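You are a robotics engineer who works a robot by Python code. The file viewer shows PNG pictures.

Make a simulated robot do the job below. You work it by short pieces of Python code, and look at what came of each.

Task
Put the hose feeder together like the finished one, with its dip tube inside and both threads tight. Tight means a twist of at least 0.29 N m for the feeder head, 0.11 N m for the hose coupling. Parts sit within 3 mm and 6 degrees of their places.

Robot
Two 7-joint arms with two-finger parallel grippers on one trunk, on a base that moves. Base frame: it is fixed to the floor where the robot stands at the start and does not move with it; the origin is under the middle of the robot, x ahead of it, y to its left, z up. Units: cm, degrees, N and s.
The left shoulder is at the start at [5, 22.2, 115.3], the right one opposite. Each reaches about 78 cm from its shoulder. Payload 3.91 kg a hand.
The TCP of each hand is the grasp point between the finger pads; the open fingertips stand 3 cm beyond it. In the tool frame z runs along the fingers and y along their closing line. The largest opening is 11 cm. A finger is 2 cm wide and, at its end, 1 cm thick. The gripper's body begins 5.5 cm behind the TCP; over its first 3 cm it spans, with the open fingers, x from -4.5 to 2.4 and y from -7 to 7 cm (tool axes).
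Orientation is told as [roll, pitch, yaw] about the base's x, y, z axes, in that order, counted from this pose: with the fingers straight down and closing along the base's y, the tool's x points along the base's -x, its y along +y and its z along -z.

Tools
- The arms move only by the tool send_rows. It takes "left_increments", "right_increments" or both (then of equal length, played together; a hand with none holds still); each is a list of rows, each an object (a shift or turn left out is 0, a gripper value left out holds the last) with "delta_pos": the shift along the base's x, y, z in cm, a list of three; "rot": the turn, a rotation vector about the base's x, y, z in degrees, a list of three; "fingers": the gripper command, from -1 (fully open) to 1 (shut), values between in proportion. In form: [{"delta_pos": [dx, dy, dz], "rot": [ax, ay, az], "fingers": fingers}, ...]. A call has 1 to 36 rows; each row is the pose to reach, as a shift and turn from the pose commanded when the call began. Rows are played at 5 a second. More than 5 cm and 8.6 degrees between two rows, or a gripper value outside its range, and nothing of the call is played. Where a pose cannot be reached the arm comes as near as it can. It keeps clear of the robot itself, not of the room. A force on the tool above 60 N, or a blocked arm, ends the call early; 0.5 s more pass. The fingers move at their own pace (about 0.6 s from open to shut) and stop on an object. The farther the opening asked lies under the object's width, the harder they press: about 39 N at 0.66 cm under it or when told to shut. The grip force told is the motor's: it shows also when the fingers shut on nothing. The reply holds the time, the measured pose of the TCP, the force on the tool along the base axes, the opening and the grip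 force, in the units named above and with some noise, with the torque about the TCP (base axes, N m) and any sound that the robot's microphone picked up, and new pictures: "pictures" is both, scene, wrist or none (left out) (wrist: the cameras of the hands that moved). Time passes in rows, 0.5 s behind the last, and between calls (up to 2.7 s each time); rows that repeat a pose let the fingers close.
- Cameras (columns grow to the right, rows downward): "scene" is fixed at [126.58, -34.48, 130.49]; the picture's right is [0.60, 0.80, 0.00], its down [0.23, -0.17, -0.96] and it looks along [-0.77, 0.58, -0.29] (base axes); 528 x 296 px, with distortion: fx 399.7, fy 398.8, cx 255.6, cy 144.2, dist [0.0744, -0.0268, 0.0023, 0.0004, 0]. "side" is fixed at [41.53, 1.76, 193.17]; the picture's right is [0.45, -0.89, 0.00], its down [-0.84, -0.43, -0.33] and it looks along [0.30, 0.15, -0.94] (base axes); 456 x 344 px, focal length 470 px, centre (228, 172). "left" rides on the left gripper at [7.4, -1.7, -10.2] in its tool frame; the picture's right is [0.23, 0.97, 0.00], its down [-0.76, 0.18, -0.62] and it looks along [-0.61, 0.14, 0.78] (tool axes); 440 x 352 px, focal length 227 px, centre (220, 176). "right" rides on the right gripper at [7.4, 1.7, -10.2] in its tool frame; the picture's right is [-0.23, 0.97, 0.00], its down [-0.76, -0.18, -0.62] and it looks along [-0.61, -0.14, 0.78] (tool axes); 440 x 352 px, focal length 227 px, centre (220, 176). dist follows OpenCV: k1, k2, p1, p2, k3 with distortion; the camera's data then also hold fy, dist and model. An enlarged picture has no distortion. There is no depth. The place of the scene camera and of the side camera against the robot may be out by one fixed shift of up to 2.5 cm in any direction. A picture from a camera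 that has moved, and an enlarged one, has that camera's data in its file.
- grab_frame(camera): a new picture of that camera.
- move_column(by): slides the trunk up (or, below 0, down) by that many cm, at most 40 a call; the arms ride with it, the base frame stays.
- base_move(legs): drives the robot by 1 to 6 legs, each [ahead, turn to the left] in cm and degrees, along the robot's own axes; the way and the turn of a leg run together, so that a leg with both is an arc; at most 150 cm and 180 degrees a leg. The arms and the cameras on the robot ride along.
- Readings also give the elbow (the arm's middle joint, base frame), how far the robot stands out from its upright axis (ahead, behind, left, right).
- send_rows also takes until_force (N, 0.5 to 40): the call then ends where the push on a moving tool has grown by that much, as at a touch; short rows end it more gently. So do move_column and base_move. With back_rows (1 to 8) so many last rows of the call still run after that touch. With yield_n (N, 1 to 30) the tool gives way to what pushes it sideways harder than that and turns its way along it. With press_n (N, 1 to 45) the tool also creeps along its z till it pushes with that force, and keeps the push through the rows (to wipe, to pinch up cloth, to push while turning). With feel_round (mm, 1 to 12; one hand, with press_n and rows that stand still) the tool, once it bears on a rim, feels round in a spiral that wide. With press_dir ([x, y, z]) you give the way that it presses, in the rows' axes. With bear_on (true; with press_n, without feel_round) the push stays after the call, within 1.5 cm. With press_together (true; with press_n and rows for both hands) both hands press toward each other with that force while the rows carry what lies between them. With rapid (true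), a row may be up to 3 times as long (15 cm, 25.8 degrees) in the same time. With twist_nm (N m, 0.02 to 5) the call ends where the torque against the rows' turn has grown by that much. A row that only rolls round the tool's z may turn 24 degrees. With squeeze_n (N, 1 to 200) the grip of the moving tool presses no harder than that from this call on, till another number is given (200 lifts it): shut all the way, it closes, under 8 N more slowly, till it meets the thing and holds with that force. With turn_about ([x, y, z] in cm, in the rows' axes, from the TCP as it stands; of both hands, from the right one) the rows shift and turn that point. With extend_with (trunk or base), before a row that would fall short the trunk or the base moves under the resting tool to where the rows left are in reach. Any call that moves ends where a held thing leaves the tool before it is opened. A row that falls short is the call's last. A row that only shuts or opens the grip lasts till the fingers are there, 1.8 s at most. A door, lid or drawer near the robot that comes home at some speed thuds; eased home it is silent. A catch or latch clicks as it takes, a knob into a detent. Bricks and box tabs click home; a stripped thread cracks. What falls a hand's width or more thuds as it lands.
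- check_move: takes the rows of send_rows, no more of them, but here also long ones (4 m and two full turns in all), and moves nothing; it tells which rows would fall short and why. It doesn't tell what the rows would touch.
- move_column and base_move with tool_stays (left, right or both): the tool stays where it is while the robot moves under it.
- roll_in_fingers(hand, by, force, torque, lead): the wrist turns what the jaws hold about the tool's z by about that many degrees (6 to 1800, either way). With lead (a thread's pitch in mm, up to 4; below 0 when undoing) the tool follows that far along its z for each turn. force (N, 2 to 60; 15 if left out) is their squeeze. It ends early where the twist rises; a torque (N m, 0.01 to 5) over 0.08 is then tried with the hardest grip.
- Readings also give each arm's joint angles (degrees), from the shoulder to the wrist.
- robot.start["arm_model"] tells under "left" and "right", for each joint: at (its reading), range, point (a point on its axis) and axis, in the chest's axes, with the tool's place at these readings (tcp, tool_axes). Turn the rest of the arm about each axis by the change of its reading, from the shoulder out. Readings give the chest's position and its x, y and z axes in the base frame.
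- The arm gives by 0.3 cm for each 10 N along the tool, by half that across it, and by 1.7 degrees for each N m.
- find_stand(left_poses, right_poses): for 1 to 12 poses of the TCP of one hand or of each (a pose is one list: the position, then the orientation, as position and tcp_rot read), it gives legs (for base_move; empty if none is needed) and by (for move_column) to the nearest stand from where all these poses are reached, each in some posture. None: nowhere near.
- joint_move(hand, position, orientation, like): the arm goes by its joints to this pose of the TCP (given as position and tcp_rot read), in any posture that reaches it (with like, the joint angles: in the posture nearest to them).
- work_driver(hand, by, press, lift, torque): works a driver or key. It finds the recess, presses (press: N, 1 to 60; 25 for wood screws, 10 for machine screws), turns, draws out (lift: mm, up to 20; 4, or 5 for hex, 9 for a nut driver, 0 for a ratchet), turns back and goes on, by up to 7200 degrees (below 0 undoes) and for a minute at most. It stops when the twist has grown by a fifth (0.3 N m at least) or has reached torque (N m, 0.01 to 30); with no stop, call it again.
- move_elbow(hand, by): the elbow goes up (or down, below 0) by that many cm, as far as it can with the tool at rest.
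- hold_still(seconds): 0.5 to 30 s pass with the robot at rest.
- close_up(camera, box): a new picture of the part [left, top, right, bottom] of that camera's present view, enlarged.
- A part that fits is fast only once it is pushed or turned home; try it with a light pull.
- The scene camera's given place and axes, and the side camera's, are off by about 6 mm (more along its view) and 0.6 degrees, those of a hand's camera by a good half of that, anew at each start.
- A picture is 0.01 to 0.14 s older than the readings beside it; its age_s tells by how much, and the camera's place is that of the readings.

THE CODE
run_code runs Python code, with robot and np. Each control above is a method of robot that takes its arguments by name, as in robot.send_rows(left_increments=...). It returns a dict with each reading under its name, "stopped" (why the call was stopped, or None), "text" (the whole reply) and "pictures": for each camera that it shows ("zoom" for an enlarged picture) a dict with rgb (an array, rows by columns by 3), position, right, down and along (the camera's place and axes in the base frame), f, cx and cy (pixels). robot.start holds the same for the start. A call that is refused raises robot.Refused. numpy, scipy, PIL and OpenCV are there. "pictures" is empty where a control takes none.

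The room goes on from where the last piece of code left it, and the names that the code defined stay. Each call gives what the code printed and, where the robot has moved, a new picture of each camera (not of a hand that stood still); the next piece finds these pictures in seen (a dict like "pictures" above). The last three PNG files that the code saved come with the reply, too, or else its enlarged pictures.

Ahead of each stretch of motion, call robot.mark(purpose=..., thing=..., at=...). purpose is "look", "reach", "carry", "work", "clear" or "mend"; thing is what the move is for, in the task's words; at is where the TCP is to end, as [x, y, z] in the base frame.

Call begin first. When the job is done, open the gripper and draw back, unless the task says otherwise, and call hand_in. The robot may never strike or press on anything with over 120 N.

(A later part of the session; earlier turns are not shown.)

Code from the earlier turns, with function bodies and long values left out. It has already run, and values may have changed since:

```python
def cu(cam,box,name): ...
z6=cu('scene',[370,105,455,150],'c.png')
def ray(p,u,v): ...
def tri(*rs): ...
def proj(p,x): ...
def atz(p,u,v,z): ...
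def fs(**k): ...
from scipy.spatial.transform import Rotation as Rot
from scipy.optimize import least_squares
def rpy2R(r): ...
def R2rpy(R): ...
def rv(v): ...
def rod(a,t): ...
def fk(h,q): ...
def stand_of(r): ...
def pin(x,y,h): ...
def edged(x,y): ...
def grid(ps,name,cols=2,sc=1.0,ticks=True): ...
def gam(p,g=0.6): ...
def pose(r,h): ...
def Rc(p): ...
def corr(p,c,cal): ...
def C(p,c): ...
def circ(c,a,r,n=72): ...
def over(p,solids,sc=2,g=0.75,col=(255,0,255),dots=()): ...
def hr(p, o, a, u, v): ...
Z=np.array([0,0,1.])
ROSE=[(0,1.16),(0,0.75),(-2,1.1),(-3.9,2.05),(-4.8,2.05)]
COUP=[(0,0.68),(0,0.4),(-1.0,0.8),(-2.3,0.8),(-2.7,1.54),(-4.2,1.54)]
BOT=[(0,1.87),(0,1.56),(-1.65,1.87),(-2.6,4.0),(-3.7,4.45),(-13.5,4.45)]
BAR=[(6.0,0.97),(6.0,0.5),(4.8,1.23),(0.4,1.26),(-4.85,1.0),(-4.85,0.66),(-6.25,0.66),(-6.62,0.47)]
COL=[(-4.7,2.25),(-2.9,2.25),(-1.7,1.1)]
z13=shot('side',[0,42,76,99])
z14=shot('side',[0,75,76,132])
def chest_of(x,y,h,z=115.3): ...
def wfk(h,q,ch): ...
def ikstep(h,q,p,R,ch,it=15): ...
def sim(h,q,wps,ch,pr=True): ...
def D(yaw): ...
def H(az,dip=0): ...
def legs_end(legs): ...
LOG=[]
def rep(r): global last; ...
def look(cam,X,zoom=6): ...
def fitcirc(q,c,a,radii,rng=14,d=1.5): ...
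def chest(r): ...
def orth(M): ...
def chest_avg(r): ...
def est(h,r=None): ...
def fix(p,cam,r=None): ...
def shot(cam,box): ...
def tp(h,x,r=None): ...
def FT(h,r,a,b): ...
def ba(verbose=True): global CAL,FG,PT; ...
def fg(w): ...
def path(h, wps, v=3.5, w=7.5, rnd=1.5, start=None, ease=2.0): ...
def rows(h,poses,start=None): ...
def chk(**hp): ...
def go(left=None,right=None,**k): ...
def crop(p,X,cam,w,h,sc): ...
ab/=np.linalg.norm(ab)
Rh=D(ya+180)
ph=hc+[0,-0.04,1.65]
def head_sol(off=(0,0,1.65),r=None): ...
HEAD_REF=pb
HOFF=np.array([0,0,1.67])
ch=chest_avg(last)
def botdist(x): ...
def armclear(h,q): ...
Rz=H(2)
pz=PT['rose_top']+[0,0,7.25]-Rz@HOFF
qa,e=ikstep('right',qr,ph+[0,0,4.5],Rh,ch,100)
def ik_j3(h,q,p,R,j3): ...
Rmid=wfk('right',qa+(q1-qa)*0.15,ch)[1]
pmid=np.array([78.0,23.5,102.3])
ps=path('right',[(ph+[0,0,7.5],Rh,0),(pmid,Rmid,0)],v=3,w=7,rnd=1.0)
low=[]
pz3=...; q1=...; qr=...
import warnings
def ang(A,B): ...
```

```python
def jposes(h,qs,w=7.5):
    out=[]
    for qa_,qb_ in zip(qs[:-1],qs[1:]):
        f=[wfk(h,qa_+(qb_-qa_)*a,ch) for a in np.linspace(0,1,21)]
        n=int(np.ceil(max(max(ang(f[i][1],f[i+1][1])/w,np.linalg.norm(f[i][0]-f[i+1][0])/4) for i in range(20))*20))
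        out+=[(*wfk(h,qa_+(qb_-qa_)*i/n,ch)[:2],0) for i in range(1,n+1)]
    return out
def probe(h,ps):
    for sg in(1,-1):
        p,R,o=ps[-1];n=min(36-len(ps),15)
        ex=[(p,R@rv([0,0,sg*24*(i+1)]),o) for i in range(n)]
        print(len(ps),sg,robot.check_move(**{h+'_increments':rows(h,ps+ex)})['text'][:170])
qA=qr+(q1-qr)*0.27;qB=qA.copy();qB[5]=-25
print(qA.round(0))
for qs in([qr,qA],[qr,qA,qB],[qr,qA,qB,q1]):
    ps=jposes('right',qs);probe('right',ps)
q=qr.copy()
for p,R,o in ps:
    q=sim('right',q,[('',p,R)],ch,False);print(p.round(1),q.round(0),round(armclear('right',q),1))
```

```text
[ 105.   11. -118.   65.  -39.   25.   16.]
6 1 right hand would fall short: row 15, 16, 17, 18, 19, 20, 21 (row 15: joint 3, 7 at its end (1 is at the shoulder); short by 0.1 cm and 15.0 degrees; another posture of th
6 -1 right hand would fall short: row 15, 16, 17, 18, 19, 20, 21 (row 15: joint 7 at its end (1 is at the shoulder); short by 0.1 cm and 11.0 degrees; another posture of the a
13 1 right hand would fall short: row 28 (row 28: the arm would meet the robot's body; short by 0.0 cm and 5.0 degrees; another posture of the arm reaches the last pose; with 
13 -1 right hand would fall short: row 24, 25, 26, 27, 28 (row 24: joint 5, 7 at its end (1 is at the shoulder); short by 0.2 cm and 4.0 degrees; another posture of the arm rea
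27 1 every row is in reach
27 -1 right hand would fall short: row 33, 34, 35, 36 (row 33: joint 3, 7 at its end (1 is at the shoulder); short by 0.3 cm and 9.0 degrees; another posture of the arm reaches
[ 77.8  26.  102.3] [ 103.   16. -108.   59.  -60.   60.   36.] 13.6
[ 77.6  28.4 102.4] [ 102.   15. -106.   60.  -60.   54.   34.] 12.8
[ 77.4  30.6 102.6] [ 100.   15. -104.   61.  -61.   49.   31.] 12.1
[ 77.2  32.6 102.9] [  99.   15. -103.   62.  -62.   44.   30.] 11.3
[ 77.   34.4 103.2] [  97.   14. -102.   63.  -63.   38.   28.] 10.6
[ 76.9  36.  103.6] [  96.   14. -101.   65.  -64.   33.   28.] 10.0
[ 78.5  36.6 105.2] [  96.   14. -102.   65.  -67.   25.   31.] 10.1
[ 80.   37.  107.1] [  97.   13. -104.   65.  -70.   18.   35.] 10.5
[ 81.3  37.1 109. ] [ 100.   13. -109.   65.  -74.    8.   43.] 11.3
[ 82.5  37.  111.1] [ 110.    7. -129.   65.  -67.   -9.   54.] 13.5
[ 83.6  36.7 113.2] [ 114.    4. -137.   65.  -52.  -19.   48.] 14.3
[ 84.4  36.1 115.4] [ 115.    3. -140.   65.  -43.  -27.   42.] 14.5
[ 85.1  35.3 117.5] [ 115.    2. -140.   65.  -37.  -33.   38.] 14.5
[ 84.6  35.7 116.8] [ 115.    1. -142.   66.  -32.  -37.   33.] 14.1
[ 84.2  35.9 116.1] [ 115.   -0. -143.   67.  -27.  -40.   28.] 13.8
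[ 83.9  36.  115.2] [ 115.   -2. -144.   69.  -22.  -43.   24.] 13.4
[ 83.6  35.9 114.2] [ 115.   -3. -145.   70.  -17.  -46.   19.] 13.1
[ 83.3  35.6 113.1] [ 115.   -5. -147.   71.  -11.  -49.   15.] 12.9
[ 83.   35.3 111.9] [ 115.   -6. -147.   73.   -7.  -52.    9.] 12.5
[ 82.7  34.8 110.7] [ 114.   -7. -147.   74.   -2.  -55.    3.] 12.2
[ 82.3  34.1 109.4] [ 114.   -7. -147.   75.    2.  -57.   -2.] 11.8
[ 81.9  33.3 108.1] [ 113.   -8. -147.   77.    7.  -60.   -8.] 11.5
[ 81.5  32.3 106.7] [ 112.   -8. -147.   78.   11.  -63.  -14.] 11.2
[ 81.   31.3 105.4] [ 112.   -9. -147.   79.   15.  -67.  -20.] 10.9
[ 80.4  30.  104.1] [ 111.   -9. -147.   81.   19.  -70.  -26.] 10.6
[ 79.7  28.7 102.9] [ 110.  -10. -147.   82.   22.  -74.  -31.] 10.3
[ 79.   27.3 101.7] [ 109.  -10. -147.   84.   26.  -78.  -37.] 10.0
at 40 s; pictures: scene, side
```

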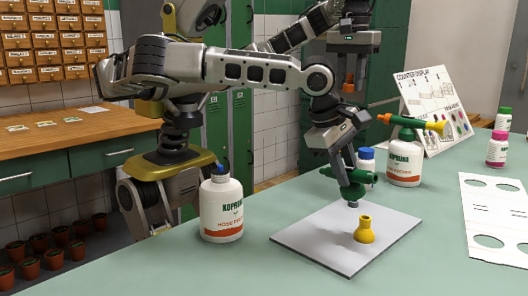

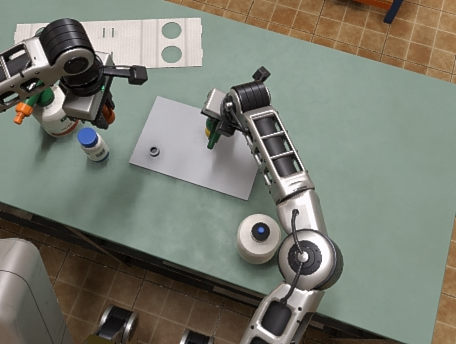

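```python
import re
def sig(h,ps):
    out=[]
    for sg in(1,-1):
        p,R,o=ps[-1];n=min(36-len(ps),12)
        ex=[(p,R@rv([0,0,sg*24*(i+1)]),o) for i in range(n)]
        t=robot.check_move(**{h+'_increments':rows(h,ps+ex)})['text']
        m=re.search(r'\(row (\d+): (.*?); short by ([\d.]+) cm and ([\d.]+) deg',t)
        out.append(('ok',n*24) if not m else ((int(m[1])-len(ps))*24-float(m[4]),m[2][:14]))
    return out
CAND={}
for j5m in(-50,-40,-30,-20):
  for j3m in(-110,-122):
    qm=qr+(q1-qr)*0.45;qm=ik_j3('right',qm+[0,0,0,0,0,20,0],*wfk('right',qm+[0,0,0,0,0,20,0],ch)[:2],j3m)
    qm[6]+=qm[4]-j5m;qm[4]=j5m;qm[5]=-12
    ps=jposes('right',[qr,qm,q1],w=8.3);CAND[j5m,j3m]=ps
    q=qr.copy();cl=[]
    for p,R,o in ps:
        q=sim('right',q,[('',p,R)],ch,False);cl.append(armclear('right',q))
    print(j5m,j3m,qm.round(0),len(ps),np.max([p[0] for p in ps],0).round(0),q.round(0),round(min(cl),1),sig('right',ps))
ps=jposes('right',[qr,q1],w=8.3);print(len(ps),sig('right',ps))
```

```text
-50 -110 [  98.   11. -110.   69.  -50.  -12.   16.] 23 [ 80.  41. 111.] [ 109.  -10. -147.   84.   26.  -78.  -37.] 9.4 [('ok', 288), (135.0, 'joint 3, 7 at ')]
-50 -122 [ 104.    8. -122.   69.  -50.  -12.   25.] 22 [ 80.  41. 109.] [ 109.  -10. -147.   84.   26.  -78.  -37.] 10.0 [('ok', 288), (135.0, 'joint 3, 7 at ')]
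-40 -110 [  98.   11. -110.   69.  -40.  -12.    6.] 23 [ 80.  41. 110.] [ 109.  -10. -147.   84.   26.  -78.  -37.] 9.2 [('ok', 288), (135.0, 'joint 3, 7 at ')]
-40 -122 [ 104.    8. -122.   69.  -40.  -12.   15.] 22 [ 80.  40. 108.] [ 109.  -10. -147.   84.   26.  -78.  -37.] 10.0 [('ok', 288), (135.0, 'joint 3, 7 at ')]
-30 -110 [  98.   11. -110.   69.  -30.  -12.   -4.] 23 [ 80.  40. 110.] [ 109.  -10. -147.   84.   26.  -78.  -37.] 8.8 [('ok', 288), (135.0, 'joint 3, 7 at ')]
-30 -122 [ 104.    8. -122.   69.  -30.  -12.    5.] 21 [ 80.  40. 108.] [ 109.  -10. -147.   84.   26.  -78.  -37.] 10.0 [('ok', 288), (135.0, 'joint 3, 7 at ')]
-20 -110 [  98.   11. -110.   69.  -20.  -12.  -14.] 22 [ 80.  40. 109.] [ 109.  -10. -147.   84.   26.  -78.  -37.] 8.5 [('ok', 288), (135.0, 'joint 3, 7 at ')]
-20 -122 [ 104.    8. -122.   69.  -20.  -12.   -5.] 20 [ 81.  39. 107.] [ 109.  -10. -147.   84.   26.  -78.  -37.] 9.8 [('ok', 288), (135.0, 'joint 3, 7 at ')]
21 [('ok', 288), (135.0, 'joint 3, 7 at ')]
at 40 s; pictures: scene, side
```

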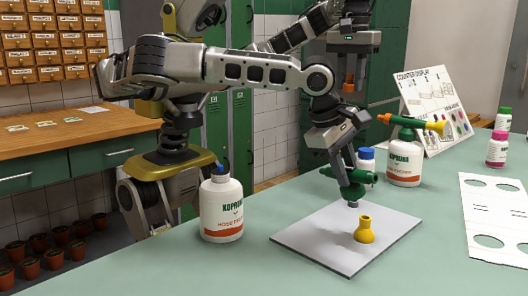

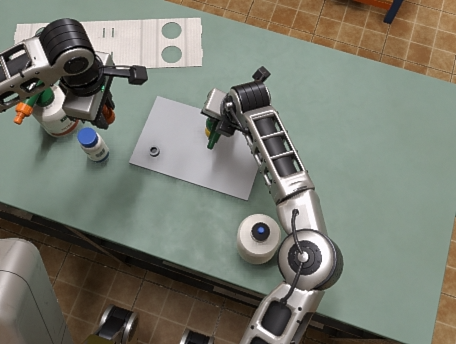

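```python
pz=PT['rose_top']+[0,0,6.62+0.8]-Rz@HOFF
ps=path('right',CAND[(-30,-122)]+[(pz,Rz,0)],v=3.5,w=8.3,rnd=1.2)
sg=sig('right',ps);print(len(ps),sg)
if abs(sg[1][0]-135)<12 and chk(right=ps):
    go(right=ps)
    print(est('right')[0]-pz,ang(est('right')[1],Rz),ang(pose(last,'right')[1],Rz),armclear('right',last['right_joint angles']))
    pa=look('scene',PT['rose_top']+[0,0,1.5],6);pb=look('side',PT['rose_top']+[0,0,4],6)
    so=head_sol(HOFF)+[(PT['rose_top'],Z,ROSE[:2])]
    grid([over(C(pa,'scene'),so)],'a.png',cols=1);grid([over(C(pb,'side'),so)],'b.png',cols=1)
```

```text
18 [('ok', 288), (136.0, 'joint 3, 7 at ')]
{'right': 18} every row is in reach
time_s: 43.7
left_position: [64.05, 39.91, 116.97]
left_tcp_rot: [0.1, -0.2, 104.8]
left_force: [-0.2, 0.2, 0.0]
left_torque: [-0.01, 0.02, 0.02]
left_grip_width: 3.0
left_gripper_force: 22.7
left_joint angles: [122.8, 22.7, -104.0, 70.9, 118.6, -99.7, 141.7]
left_elbow: [40.18, 55.71, 130.04]
right_position: [79.0, 27.4, 98.88]
right_tcp_rot: [-156.6, 89.9, 25.1]
right_force: [-0.8, 0.2, -0.2]
right_torque: [0.03, 0.01, -0.01]
right_grip_width: 2.46
right_gripper_force: 38.7
right_joint angles: [94.4, 0.6, -130.4, 80.1, 8.4, -83.3, -51.2]
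right_elbow: [55.15, 4.3, 116.72]
right joints allow a turn about the tool's z of: [290.0, -130.0]
trunk travel left (down, up): [-39.5, 8.8]
robot x, y, heading: [17.35, 18.84, 10.2]
stands out: [65.4, 29.3, 38.9, 29.3]
chest position: [17.32, 19.12, 115.37]
chest axes: [[0.9848, 0.1736, 0.0], [-0.1736, 0.9848, 0.0], [0.0, 0.0, 1.0]]
[-0.02  0.08 -0.14] 0.34439452671398024 0.3162277298936381 4.8532747270549805
at 44 s; pictures: scene, right, side, a.png, b.png
```

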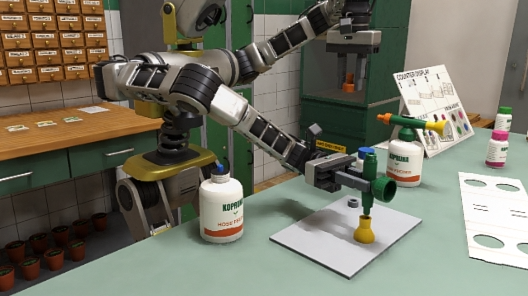

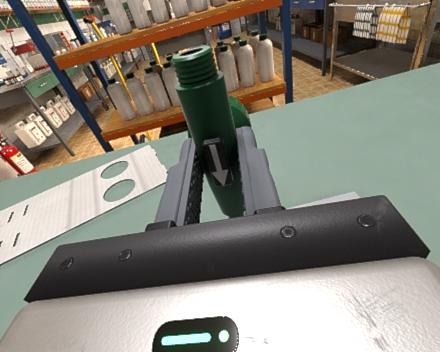

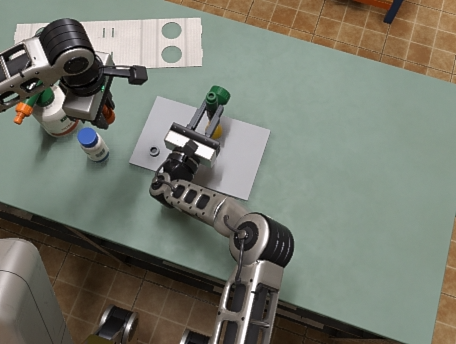

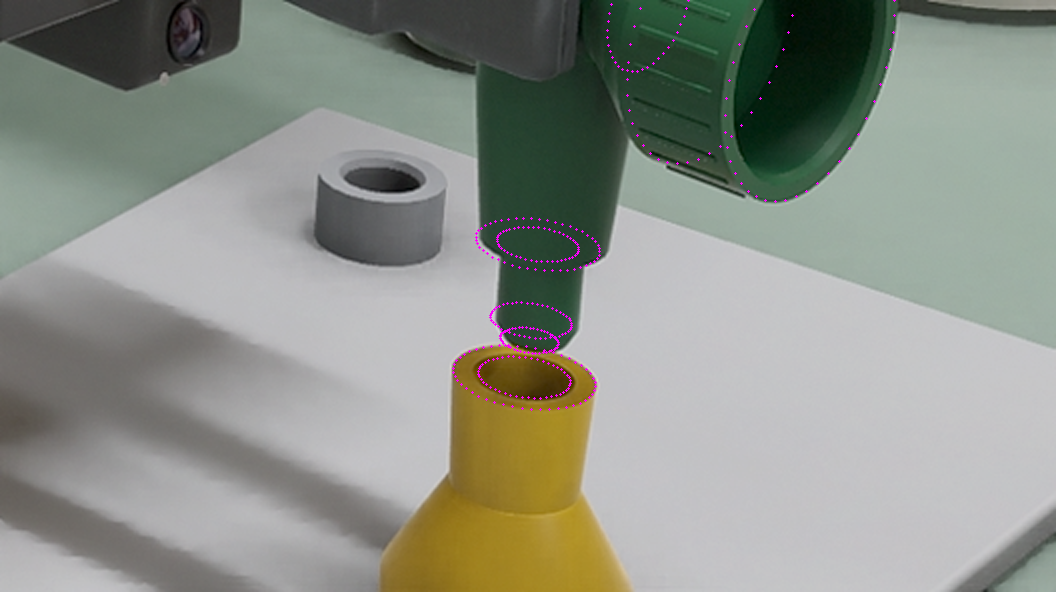

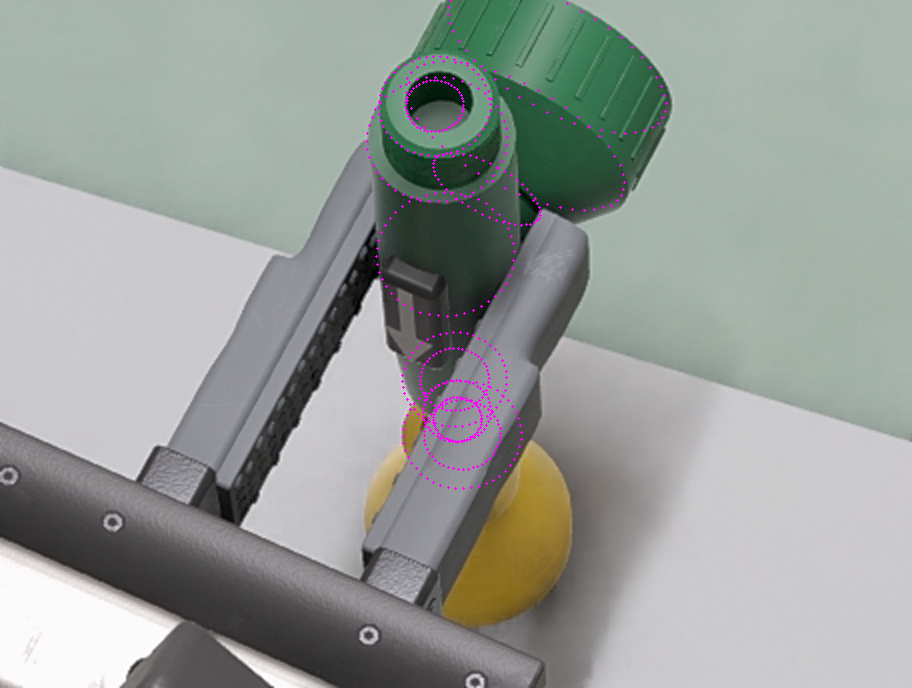

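```python
HR=rv([0,0,0.8]);HOFF=np.array([0,-0.03,1.67])   # head's axes and middle in the tool frame
def head_sol(off=None,r=None):
    t,R=est('right',r);c=t+R@HOFF;R=R@HR;return [(c,R[:,0],BAR),(c,-R[:,2],COL)]
Rz2=Rz@HR.T
def tcp_for(c,R): return np.array(c,float)-R@HOFF
home=tcp_for(PT['rose_top']+[0,0,4.85],Rz2);print(home)
t,R=est('right')
zs=np.arange(t[2]-home[2]-0.15,-0.05,-0.18)
robot.mark(purpose='work',thing='rose',at=[float(x) for x in home])
go(right=[(home+[0,0,z],Rz2,0) for z in zs],until_force=6)
print(est('right')[0]-home)
pa=look('scene',PT['rose_top']+[0,0,0],6)
grid([over(C(pa,'scene'),[(PT['rose_top'],Z,ROSE[:1]+ROSE[-1:])])],'a.png',cols=1)
```

```text
[78.98 27.27 96.33]
time_s: 46.7
left_position: [64.06, 39.92, 116.97]
left_tcp_rot: [0.1, -0.2, 104.8]
left_force: [0.0, -0.4, -0.4]
left_torque: [-0.01, 0.02, 0.02]
left_grip_width: 3.0
left_gripper_force: 22.3
left_joint angles: [123.0, 22.6, -103.9, 70.6, 118.7, -99.9, 141.6]
left_elbow: [40.3, 55.2, 130.29]
right_position: [78.96, 27.24, 96.54]
right_tcp_rot: [100.0, 89.2, -77.8]
right_force: [-0.4, 0.4, -1.0]
right_torque: [0.0, 0.01, -0.02]
right_grip_width: 2.46
right_gripper_force: 38.5
right_joint angles: [88.1, 3.0, -125.7, 78.0, 1.3, -83.2, -55.0]
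right_elbow: [55.14, 2.87, 113.01]
right joints allow a turn about the tool's z of: [280.0, -130.0]
trunk travel left (down, up): [-39.5, 8.8]
robot x, y, heading: [17.35, 18.84, 10.2]
stands out: [65.4, 29.3, 38.9, 29.3]
chest position: [17.34, 19.01, 115.16]
chest axes: [[0.9848, 0.1736, -0.0001], [-0.1736, 0.9848, 0.0], [0.0001, 0.0, 1.0]]
[ 0.   -0.07  0.25]
at 47 s; pictures: scene, right, side, a.png
```

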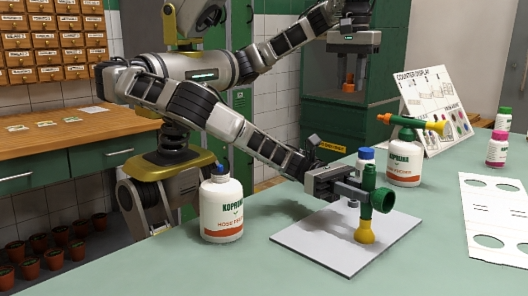

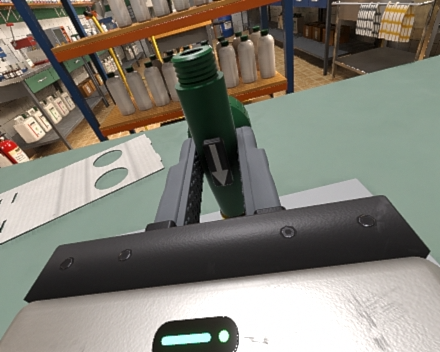

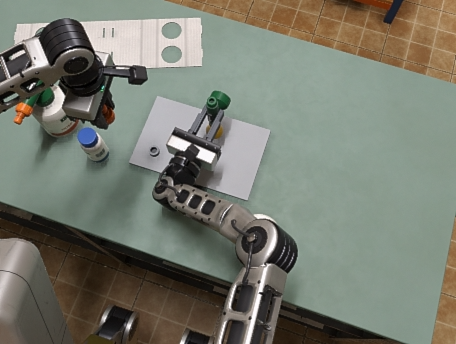

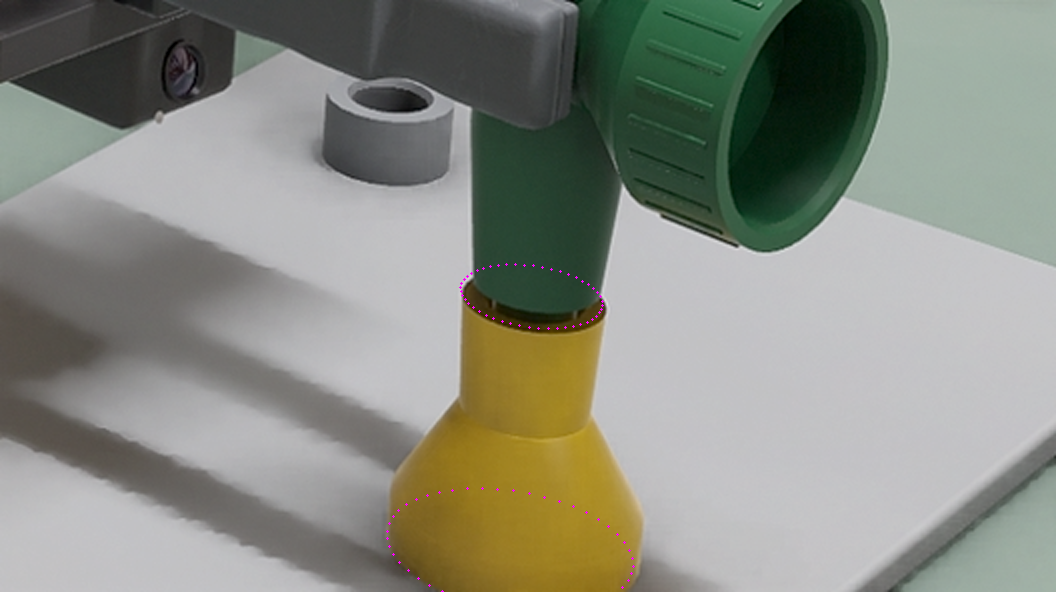

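```python
print(armclear('right',last['right_joint angles']))
def rel(h,ds,**k):
    return rep(robot.send_rows(**{h+'_increments':[{'delta_pos':[float(x) for x in d]} for d in ds]},**k))
rel('right',[[0,0,-z] for z in np.arange(0.15,1.1,0.11)],until_force=24)
print(est('right')[0]-home,armclear('right',last['right_joint angles']))
pa=look('scene',PT['rose_top']+[0,0,0],6);pb=shot('right',[110,0,385,220])
grid([over(C(pa,'scene'),[(PT['rose_top'],Z,ROSE[:1]+ROSE[-1:])])],'a.png',cols=1)
grid([gam(HEAD_REF),gam(pb)],'b.png')
```

```text
2.3349450979944812
time_s: 48.7
left_position: [63.89, 39.96, 117.06]
left_tcp_rot: [0.0, -0.2, 104.8]
left_force: [-0.3, 1.0, -0.3]
left_torque: [0.02, 0.0, 0.02]
left_grip_width: 3.0
left_gripper_force: 22.3
left_joint angles: [123.0, 22.6, -103.9, 70.6, 118.7, -99.9, 141.6]
left_elbow: [40.3, 55.2, 130.29]
right_position: [79.03, 27.16, 96.39]
right_tcp_rot: [147.3, 89.2, -30.5]
right_force: [-1.6, -1.4, 14.3]
right_torque: [0.01, 0.05, 0.0]
right_grip_width: 2.46
right_gripper_force: 38.7
right_joint angles: [87.3, 2.7, -125.8, 77.1, 0.4, -83.3, -54.6]
right_elbow: [55.53, 3.62, 112.54]
right joints allow a turn about the tool's z of: [280.0, -130.0]
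trunk travel left (down, up): [-39.5, 8.8]
robot x, y, heading: [17.35, 18.84, 10.2]
stands out: [65.4, 29.3, 38.9, 29.3]
chest position: [17.17, 19.04, 115.18]
chest axes: [[0.9848, 0.1736, 0.0016], [-0.1736, 0.9848, 0.0], [-0.0016, -0.0003, 1.0]]
heard: snap
[ 0.06 -0.06  0.05] 2.063649174474704
at 49 s; pictures: scene, right, side, a.png, b.png
```

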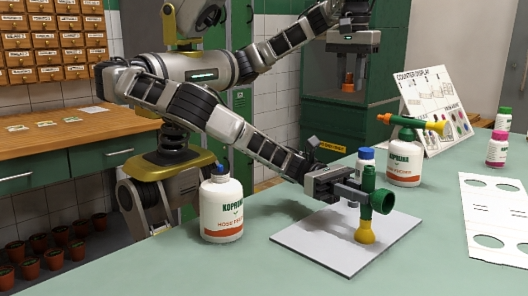

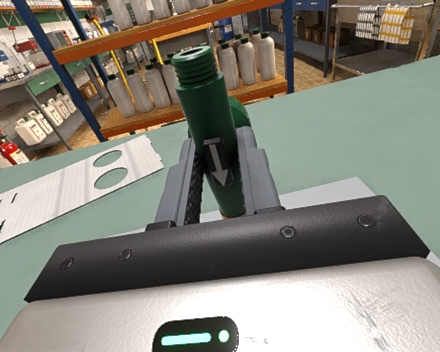

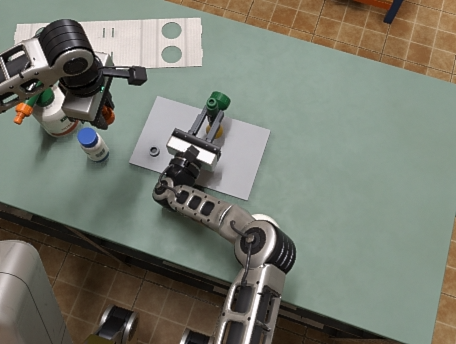

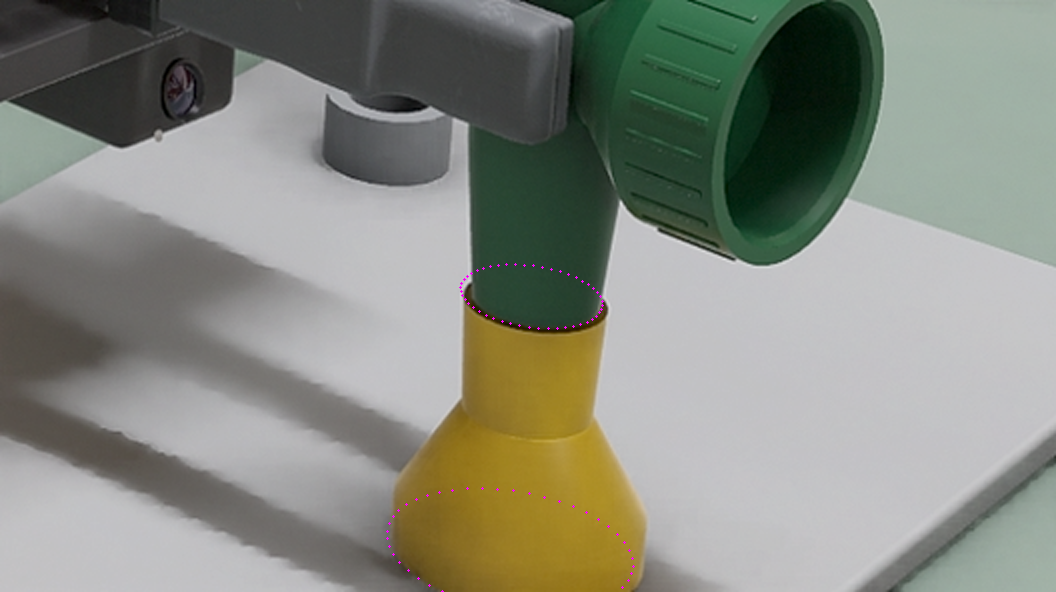

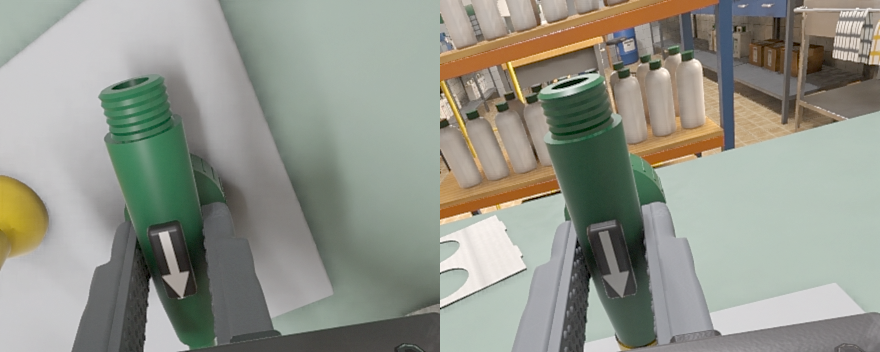

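```python
ch=chest_avg(LOG[-2]);qr=np.array(last['right_joint angles']);ql=np.array(last['left_joint angles'])
cm=np.array([70.0,29.0,101.5]);Rm_=H(14)@HR.T
pm=tcp_for(cm,Rm_)
cmd=(est('right',LOG[-2])[0]-[0,0,1.03],est('right',LOG[-2])[1])
psr=path('right',[(home+[0,0,3.2],Rz2,0),(pm,Rm_,0)],v=2.5,rnd=1.0,start=cmd)
Rl=D(112);pl_=cm+[0,0,6.03+3.42+0.7]
tl,Rl0=est('left')
psl=[(tl,Rl0,0)]*3+path('left',[(pl_+[0,0.5,2.5],Rl,0),(pl_,Rl,0)],v=2.5,rnd=1.0)
q=qr.copy()
for p,R,o in psr:
    q=sim('right',q,[('',p,R)],ch,False);print(q.round(0),round(armclear('right',q),1))
sim('left',ql,[('l',pl_,Rl)],ch)
n=max(len(psr),len(psl));psr+=[psr[-1]]*(n-len(psr));psl+=[psl[-1]]*(n-len(psl))
RR=rows('right',psr,start=cmd);LL=rows('left',psl)
t=robot.check_move(right_increments=RR,left_increments=LL)['text'];print(n,t)
def coup_sol():
    return [(tp('left',[0,0,-0.7]),-est('left')[1][:,2],COUP[:-1]+[(-4.13,1.54)])]
if 'every row' in t:
    robot.mark(purpose='carry',thing='hose coupling',at=[float(x) for x in pl_])
    rep(robot.send_rows(right_increments=RR,left_increments=LL))
    print(est('right')[0]-pm,est('left')[0]-pl_)
    pa=look('scene',cm+[0,0,6.5],6);pb=shot('right',[110,0,275,132]);pc=look('left',cm+[0,0,6.5],3)
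    so=head_sol()+coup_sol()
    grid([over(C(pa,'scene'),so)],'a.png',cols=1);grid([over(C(pb,'right'),so)],'b.png',cols=1);grid([over(C(pc,'left'),so[:1])],'c.png',cols=1)
```

```text
[  88.    3. -126.   78.    1.  -83.  -55.] 2.2
[  90.    4. -125.   80.    2.  -83.  -57.] 3.2
[  93.    5. -124.   86.    3.  -85.  -57.] 4.1
[  94.    6. -124.   92.    2.  -87.  -57.] 4.6
[  95.    7. -124.   97.    1.  -90.  -57.] 5.1
[  96.    8. -124.  102.   -0.  -92.  -57.] 5.7
[  97.    8. -124.  106.   -1.  -93.  -57.] 6.2
[  97.    8. -124.  108.   -1.  -94.  -57.] 6.4
l [ 114.   -1. -106.   47.  118.  -96.  148.] err 0.0 elbow [ 45.7  44.2 126.9]
11 every row is in reach
time_s: 51.5
left_position: [70.02, 28.94, 111.5]
left_tcp_rot: [-0.1, -0.1, 112.2]
left_force: [-0.6, 0.3, 0.7]
left_torque: [0.03, 0.02, -0.02]
left_grip_width: 3.0
left_gripper_force: 22.2
left_joint angles: [113.1, -0.6, -103.7, 46.9, 116.1, -96.1, 148.3]
left_elbow: [45.97, 44.09, 126.47]
right_position: [68.39, 28.5, 101.51]
right_tcp_rot: [71.2, 89.0, -95.0]
right_force: [-0.1, -0.1, -0.7]
right_torque: [0.01, 0.03, 0.0]
right_grip_width: 2.46
right_gripper_force: 38.3
right_joint angles: [96.6, 8.1, -124.1, 107.7, -0.9, -93.8, -57.3]
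right_elbow: [55.62, 0.55, 117.59]
left joints allow a turn about the tool's z of: [320.0, -30.0]
right joints allow a turn about the tool's z of: [300.0, -140.0]
trunk travel left (down, up): [-39.5, 8.8]
robot x, y, heading: [17.35, 18.84, 10.2]
stands out: [59.6, 29.3, 29.3, 31.2]
chest position: [17.26, 19.04, 115.25]
chest axes: [[0.9848, 0.1736, 0.0], [-0.1736, 0.9848, 0.0], [0.0, 0.0, 1.0]]
[-0.02 -0.04 -0.07] [ 0.03 -0.02 -0.2 ]
at 52 s; pictures: scene, right, left, side, a.png, b.png, c.png
```

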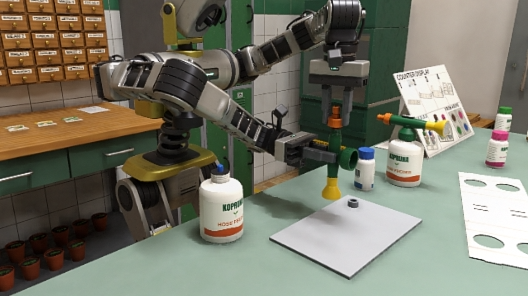

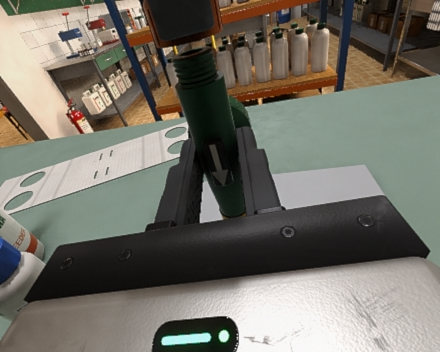

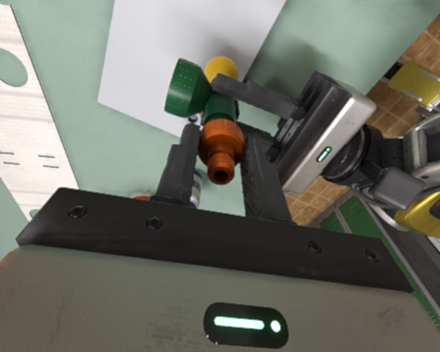

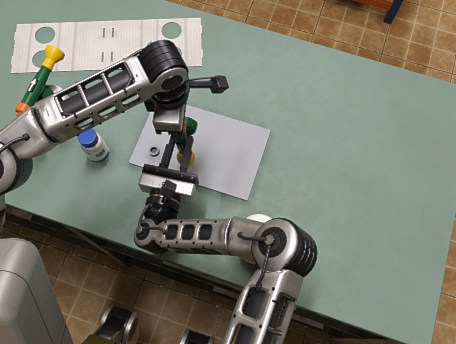

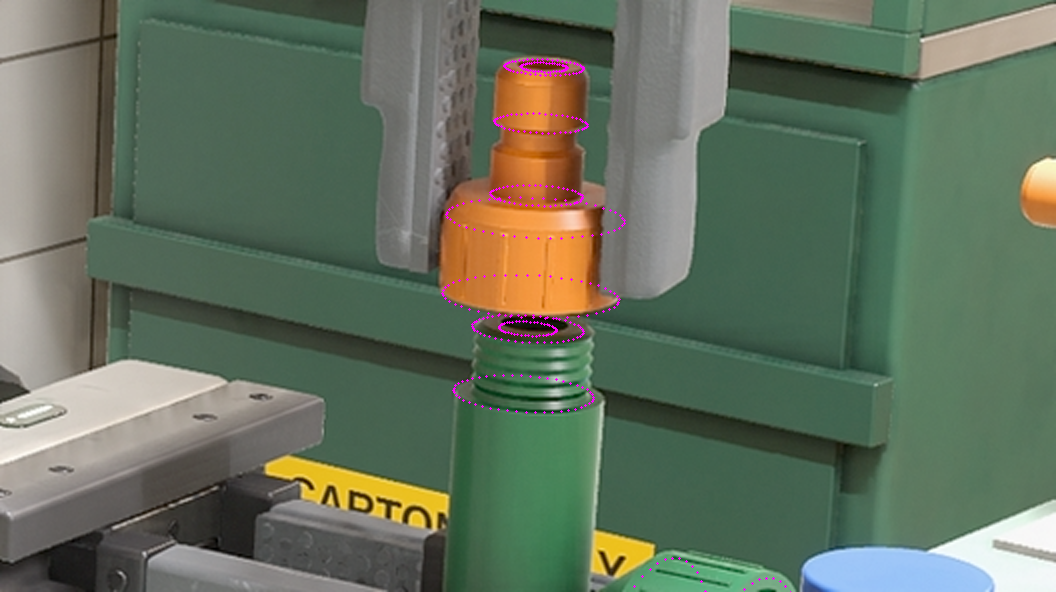

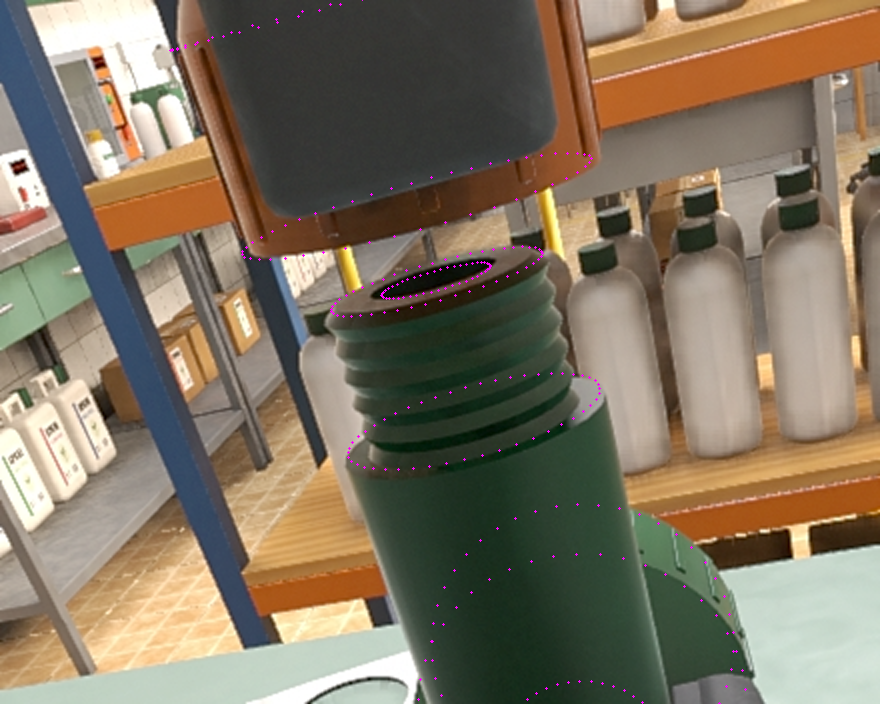

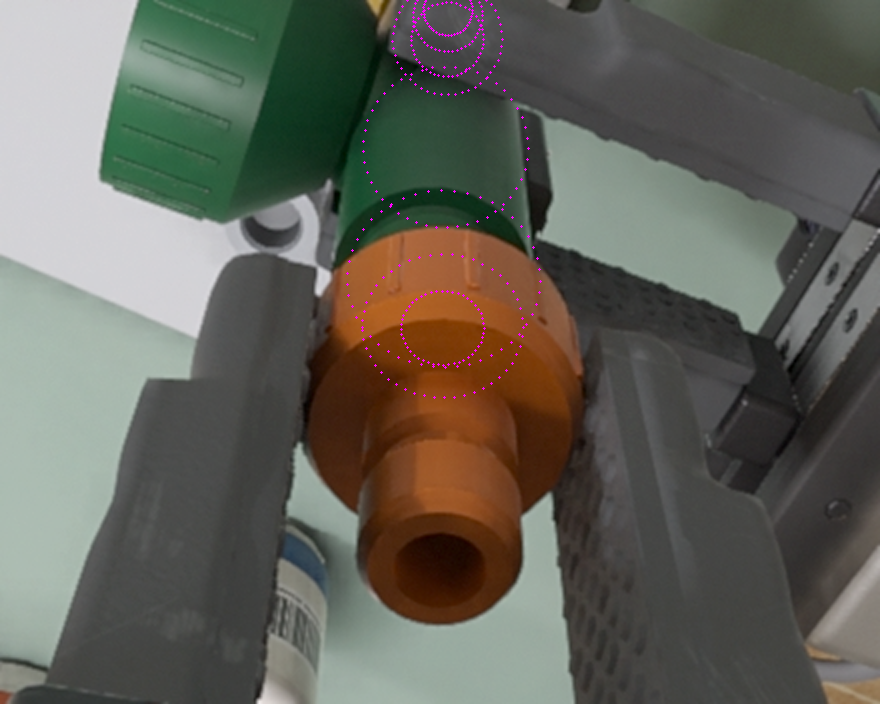

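```python
c,a,_=head_sol()[0];th=c+6.03*a+0.1*np.array([np.cos(.3),np.sin(.3),0])
nb=tp('left',[0,0,3.43]);print(th,nb,th-nb,a,est('left')[1][:,2])
d=th-nb;d[1]+=0.02
TH_Z=est('left')[0][2]+d[2];print('TCP z with nut at thread end',TH_Z)
robot.mark(purpose='work',thing='hose coupling',at=[float(x) for x in est('left')[0]+d-[0,0,1.2]])
rel('left',[[d[0],d[1],-z] for z in np.arange(0.15,1.75,0.1)],until_force=3)
print('depth',TH_Z-est('left')[0][2],est('right')[0]-pm)
def cviews():
    pa=look('scene',cm+[0,0,6.5],6);pb=shot('right',[110,0,275,132])
    grid([over(C(pa,'scene'),[])],'a.png',cols=1);grid([over(C(pb,'right'),[],g=0.6)],'b.png',cols=1)
cviews()
```

```text
[ 70.11  29.01 107.45] [ 70.03  28.98 108.02] [ 0.09  0.02 -0.57] [0.01 0.   1.  ] [ 0.  0. -1.]
TCP z with nut at thread end 110.88000857686346
time_s: 55.5
left_position: [70.11, 28.93, 109.93]
left_tcp_rot: [0.0, 0.0, 112.2]
left_force: [-0.7, 1.1, 0.3]
left_torque: [-0.03, 0.02, 0.05]
left_grip_width: 3.0
left_gripper_force: 22.3
left_joint angles: [112.8, 0.0, -106.2, 48.8, 117.5, -93.6, 148.6]
left_elbow: [46.03, 44.58, 126.11]
right_position: [68.34, 28.49, 101.43]
right_tcp_rot: [73.3, 89.0, -92.9]
right_force: [0.6, -0.2, -0.3]
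right_torque: [0.03, 0.04, -0.04]
right_grip_width: 2.46
right_gripper_force: 39.1
right_joint angles: [96.5, 8.1, -124.1, 107.6, -1.0, -93.9, -57.3]
right_elbow: [55.75, 0.62, 117.43]
left joints allow a turn about the tool's z of: [320.0, -30.0]
trunk travel left (down, up): [-39.4, 8.8]
robot x, y, heading: [17.35, 18.84, 10.2]
stands out: [59.7, 29.3, 29.3, 31.2]
chest position: [17.39, 19.01, 115.26]
chest axes: [[0.9848, 0.1736, -0.0001], [-0.1736, 0.9848, 0.0], [0.0001, 0.0, 1.0]]
stopped in row 16 (left hand): the force on the tool changed by as much as was asked; the commanded pose now lies on the row's line, as far along as the tool got
depth 0.9849462745924171 [-0.02 -0.07 -0.17]
at 56 s; pictures: scene, left, side, a.png, b.png
```

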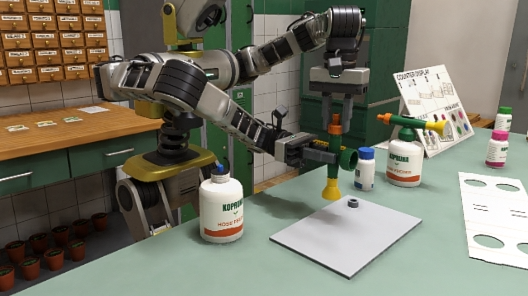

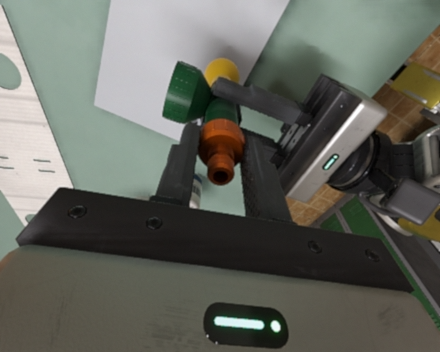

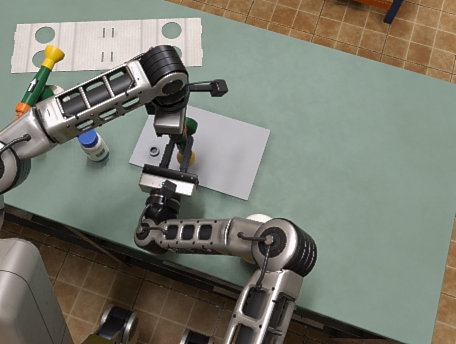

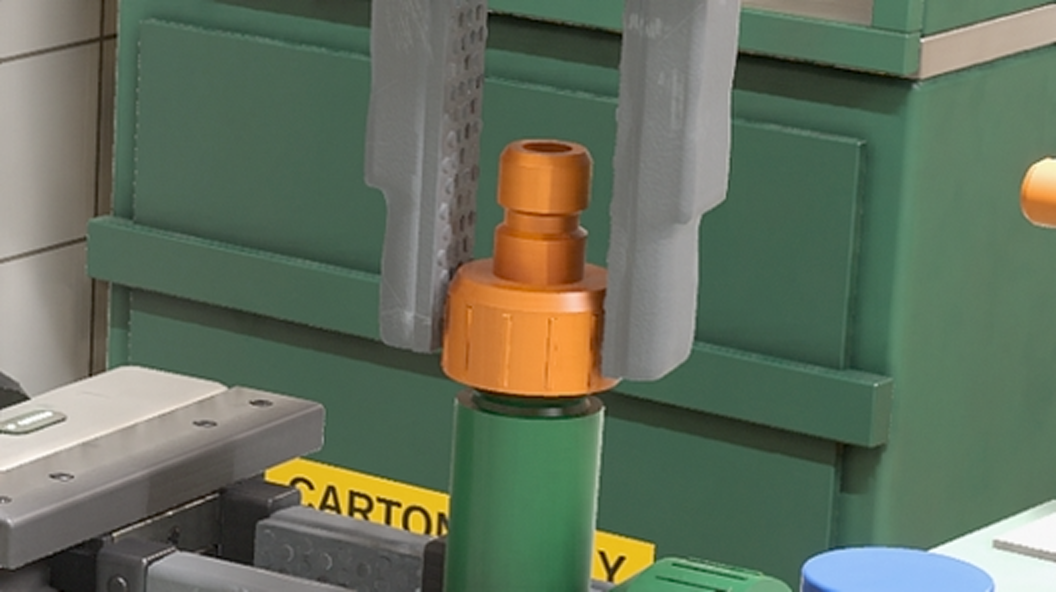

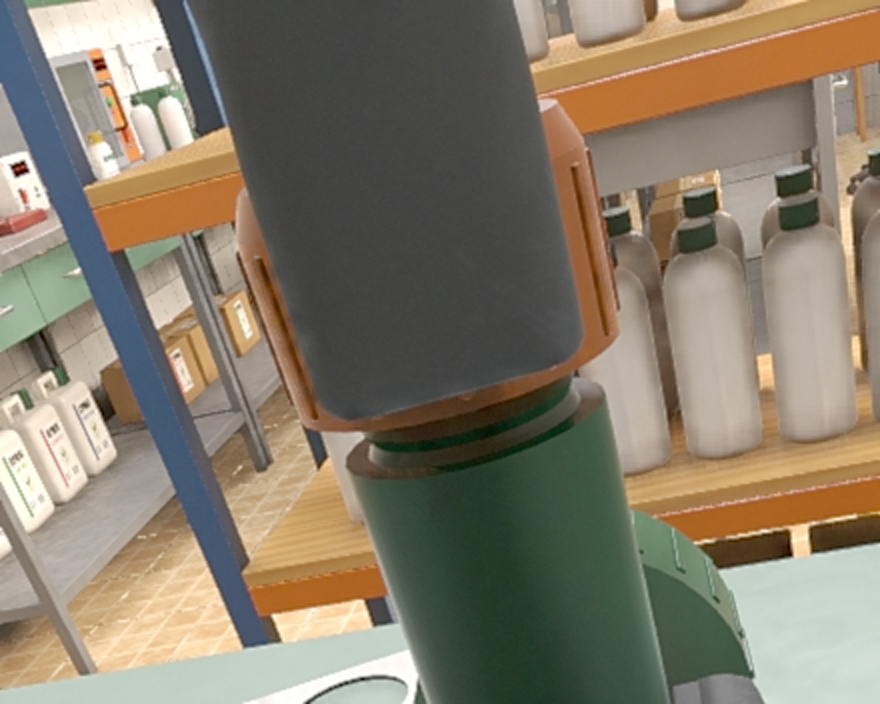

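```python
c14=C(z14,'side');c13=C(z13,'side');c6=C(z6,'scene')
zt=PT['tray_c1'][2]
for zb in (103.0,103.2):
    at=atz(c14,211,23,zb+1.67);ne=atz(c14,100,287,zb);d=at-ne;d[2]=0;print(at,ne,np.linalg.norm(d))
print('ours arrow tip to thread end',(PT['thread_end']-PT['arrow_tip'])@ab, PT['arrow_tip'][2]-PT['thread_end'][2])
zb=103.15;at=atz(c14,211,23,zb+1.67);ne=atz(c14,100,287,zb);af=ne-at;af[2]=0;af/=np.linalg.norm(af)
cf=at-[0,0,1.67]+af*((PT['thread_end']-PT['arrow_tip'])@ab-6.03)
so=[(cf,af,BAR[2:5]),(cf,Z,COL),(cf+af*(4.83+4.13),af,COUP[:-1]+[(-4.13,1.54)]),(cf-af*4.85,af,ROSE),(np.array([*cf[:2],PT['neck'][2]]),Z,BOT[2:])]
grid([over(c6,so)],'a.png',cols=1);grid([over(c14,so)],'b.png',cols=1)
```

```text
[ 67.42  62.54 104.67] [ 57.53  61.11 103.  ] 9.996374417666809
[ 67.36  62.41 104.87] [ 57.49  60.98 103.2 ] 9.972344984484662
ours arrow tip to thread end 7.202331686199423 1.6449392151054383
at 56 s; pictures: a.png, b.png
```

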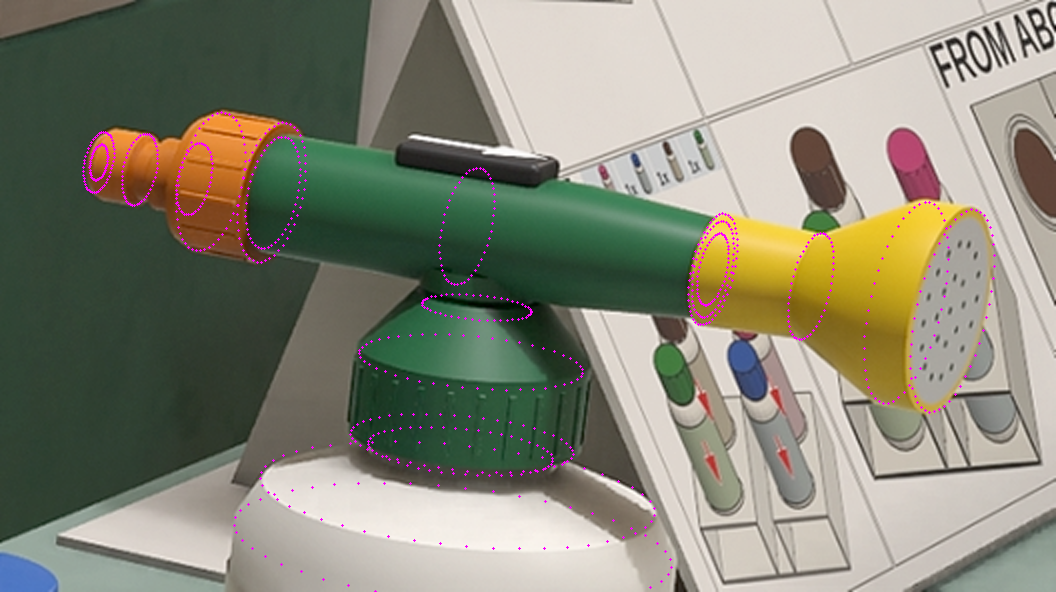

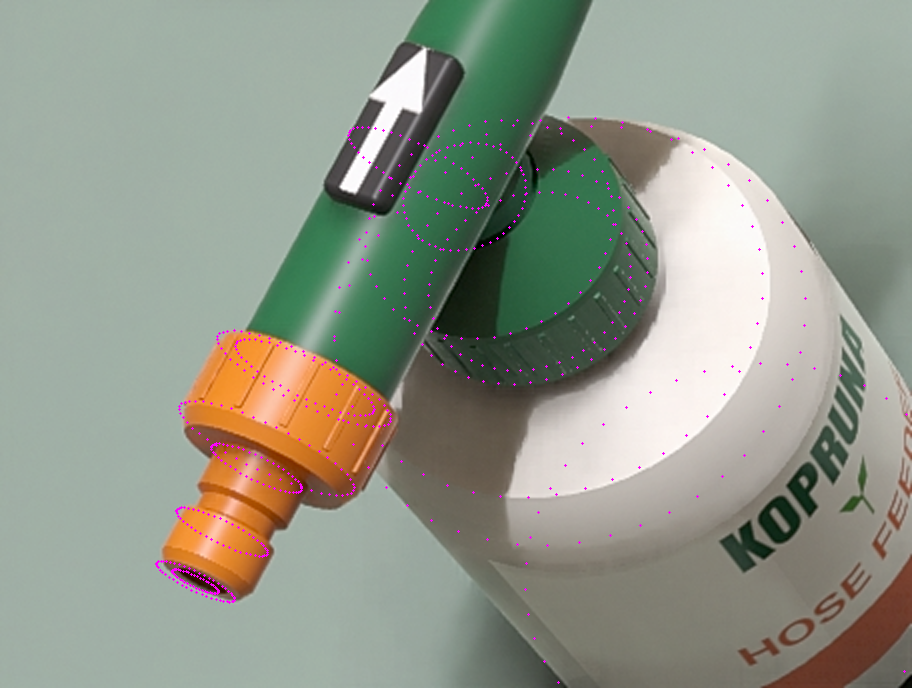

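```python
zl0=est('left')[0][2]-est('right')[0][2]
az_=est('left')[1][:,2]
def roll_rows(h,angs,lead=0,dz0=0):
    a=est(h)[1][:,2]
    return [{'delta_pos':[float(x) for x in a*(dz0+lead*t/360)],'rot':[float(x) for x in a*t]} for t in angs]
angs=np.cumsum([0.01,0.01,8,14]+[18]*15+[10,4]);print(angs[-1])
try:
    rep(robot.send_rows(left_increments=roll_rows('left',angs),press_n=4,twist_nm=0.12))
except robot.Refused as e: print('refused',e)
print('sunk',zl0-(est('left')[0][2]-est('right')[0][2]))
cviews()
```

```text
306.02
time_s: 60.2
left_position: [70.14, 29.02, 109.61]
left_tcp_rot: [0.3, 0.0, 166.1]
left_force: [-2.3, 0.2, 2.9]
left_torque: [-0.16, 0.02, -0.02]
left_grip_width: 3.0
left_gripper_force: 22.9
left_joint angles: [100.3, 0.7, -78.5, 49.1, 90.6, -105.3, -154.3]
left_elbow: [47.56, 45.3, 121.09]
right_position: [68.45, 28.52, 101.22]
right_tcp_rot: [48.9, 89.1, -117.4]
right_force: [2.8, 0.0, -3.6]
right_torque: [0.08, 0.28, -0.03]
right_grip_width: 2.46
right_gripper_force: 39.2
right_joint angles: [96.4, 8.1, -123.9, 107.6, -0.8, -93.7, -57.2]
right_elbow: [55.71, 0.57, 117.38]
left joints allow a turn about the tool's z of: [10.0, -320.0]
trunk travel left (down, up): [-39.4, 8.8]
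robot x, y, heading: [17.35, 18.84, 10.2]
stands out: [63.6, 29.3, 29.3, 31.2]
chest position: [17.38, 19.02, 115.26]
chest axes: [[0.9848, 0.1736, -0.0001], [-0.1736, 0.9848, 0.0], [0.0001, 0.0, 1.0]]
sunk 0.18371148913286106
at 60 s; pictures: scene, right, left, side, a.png, b.png
```

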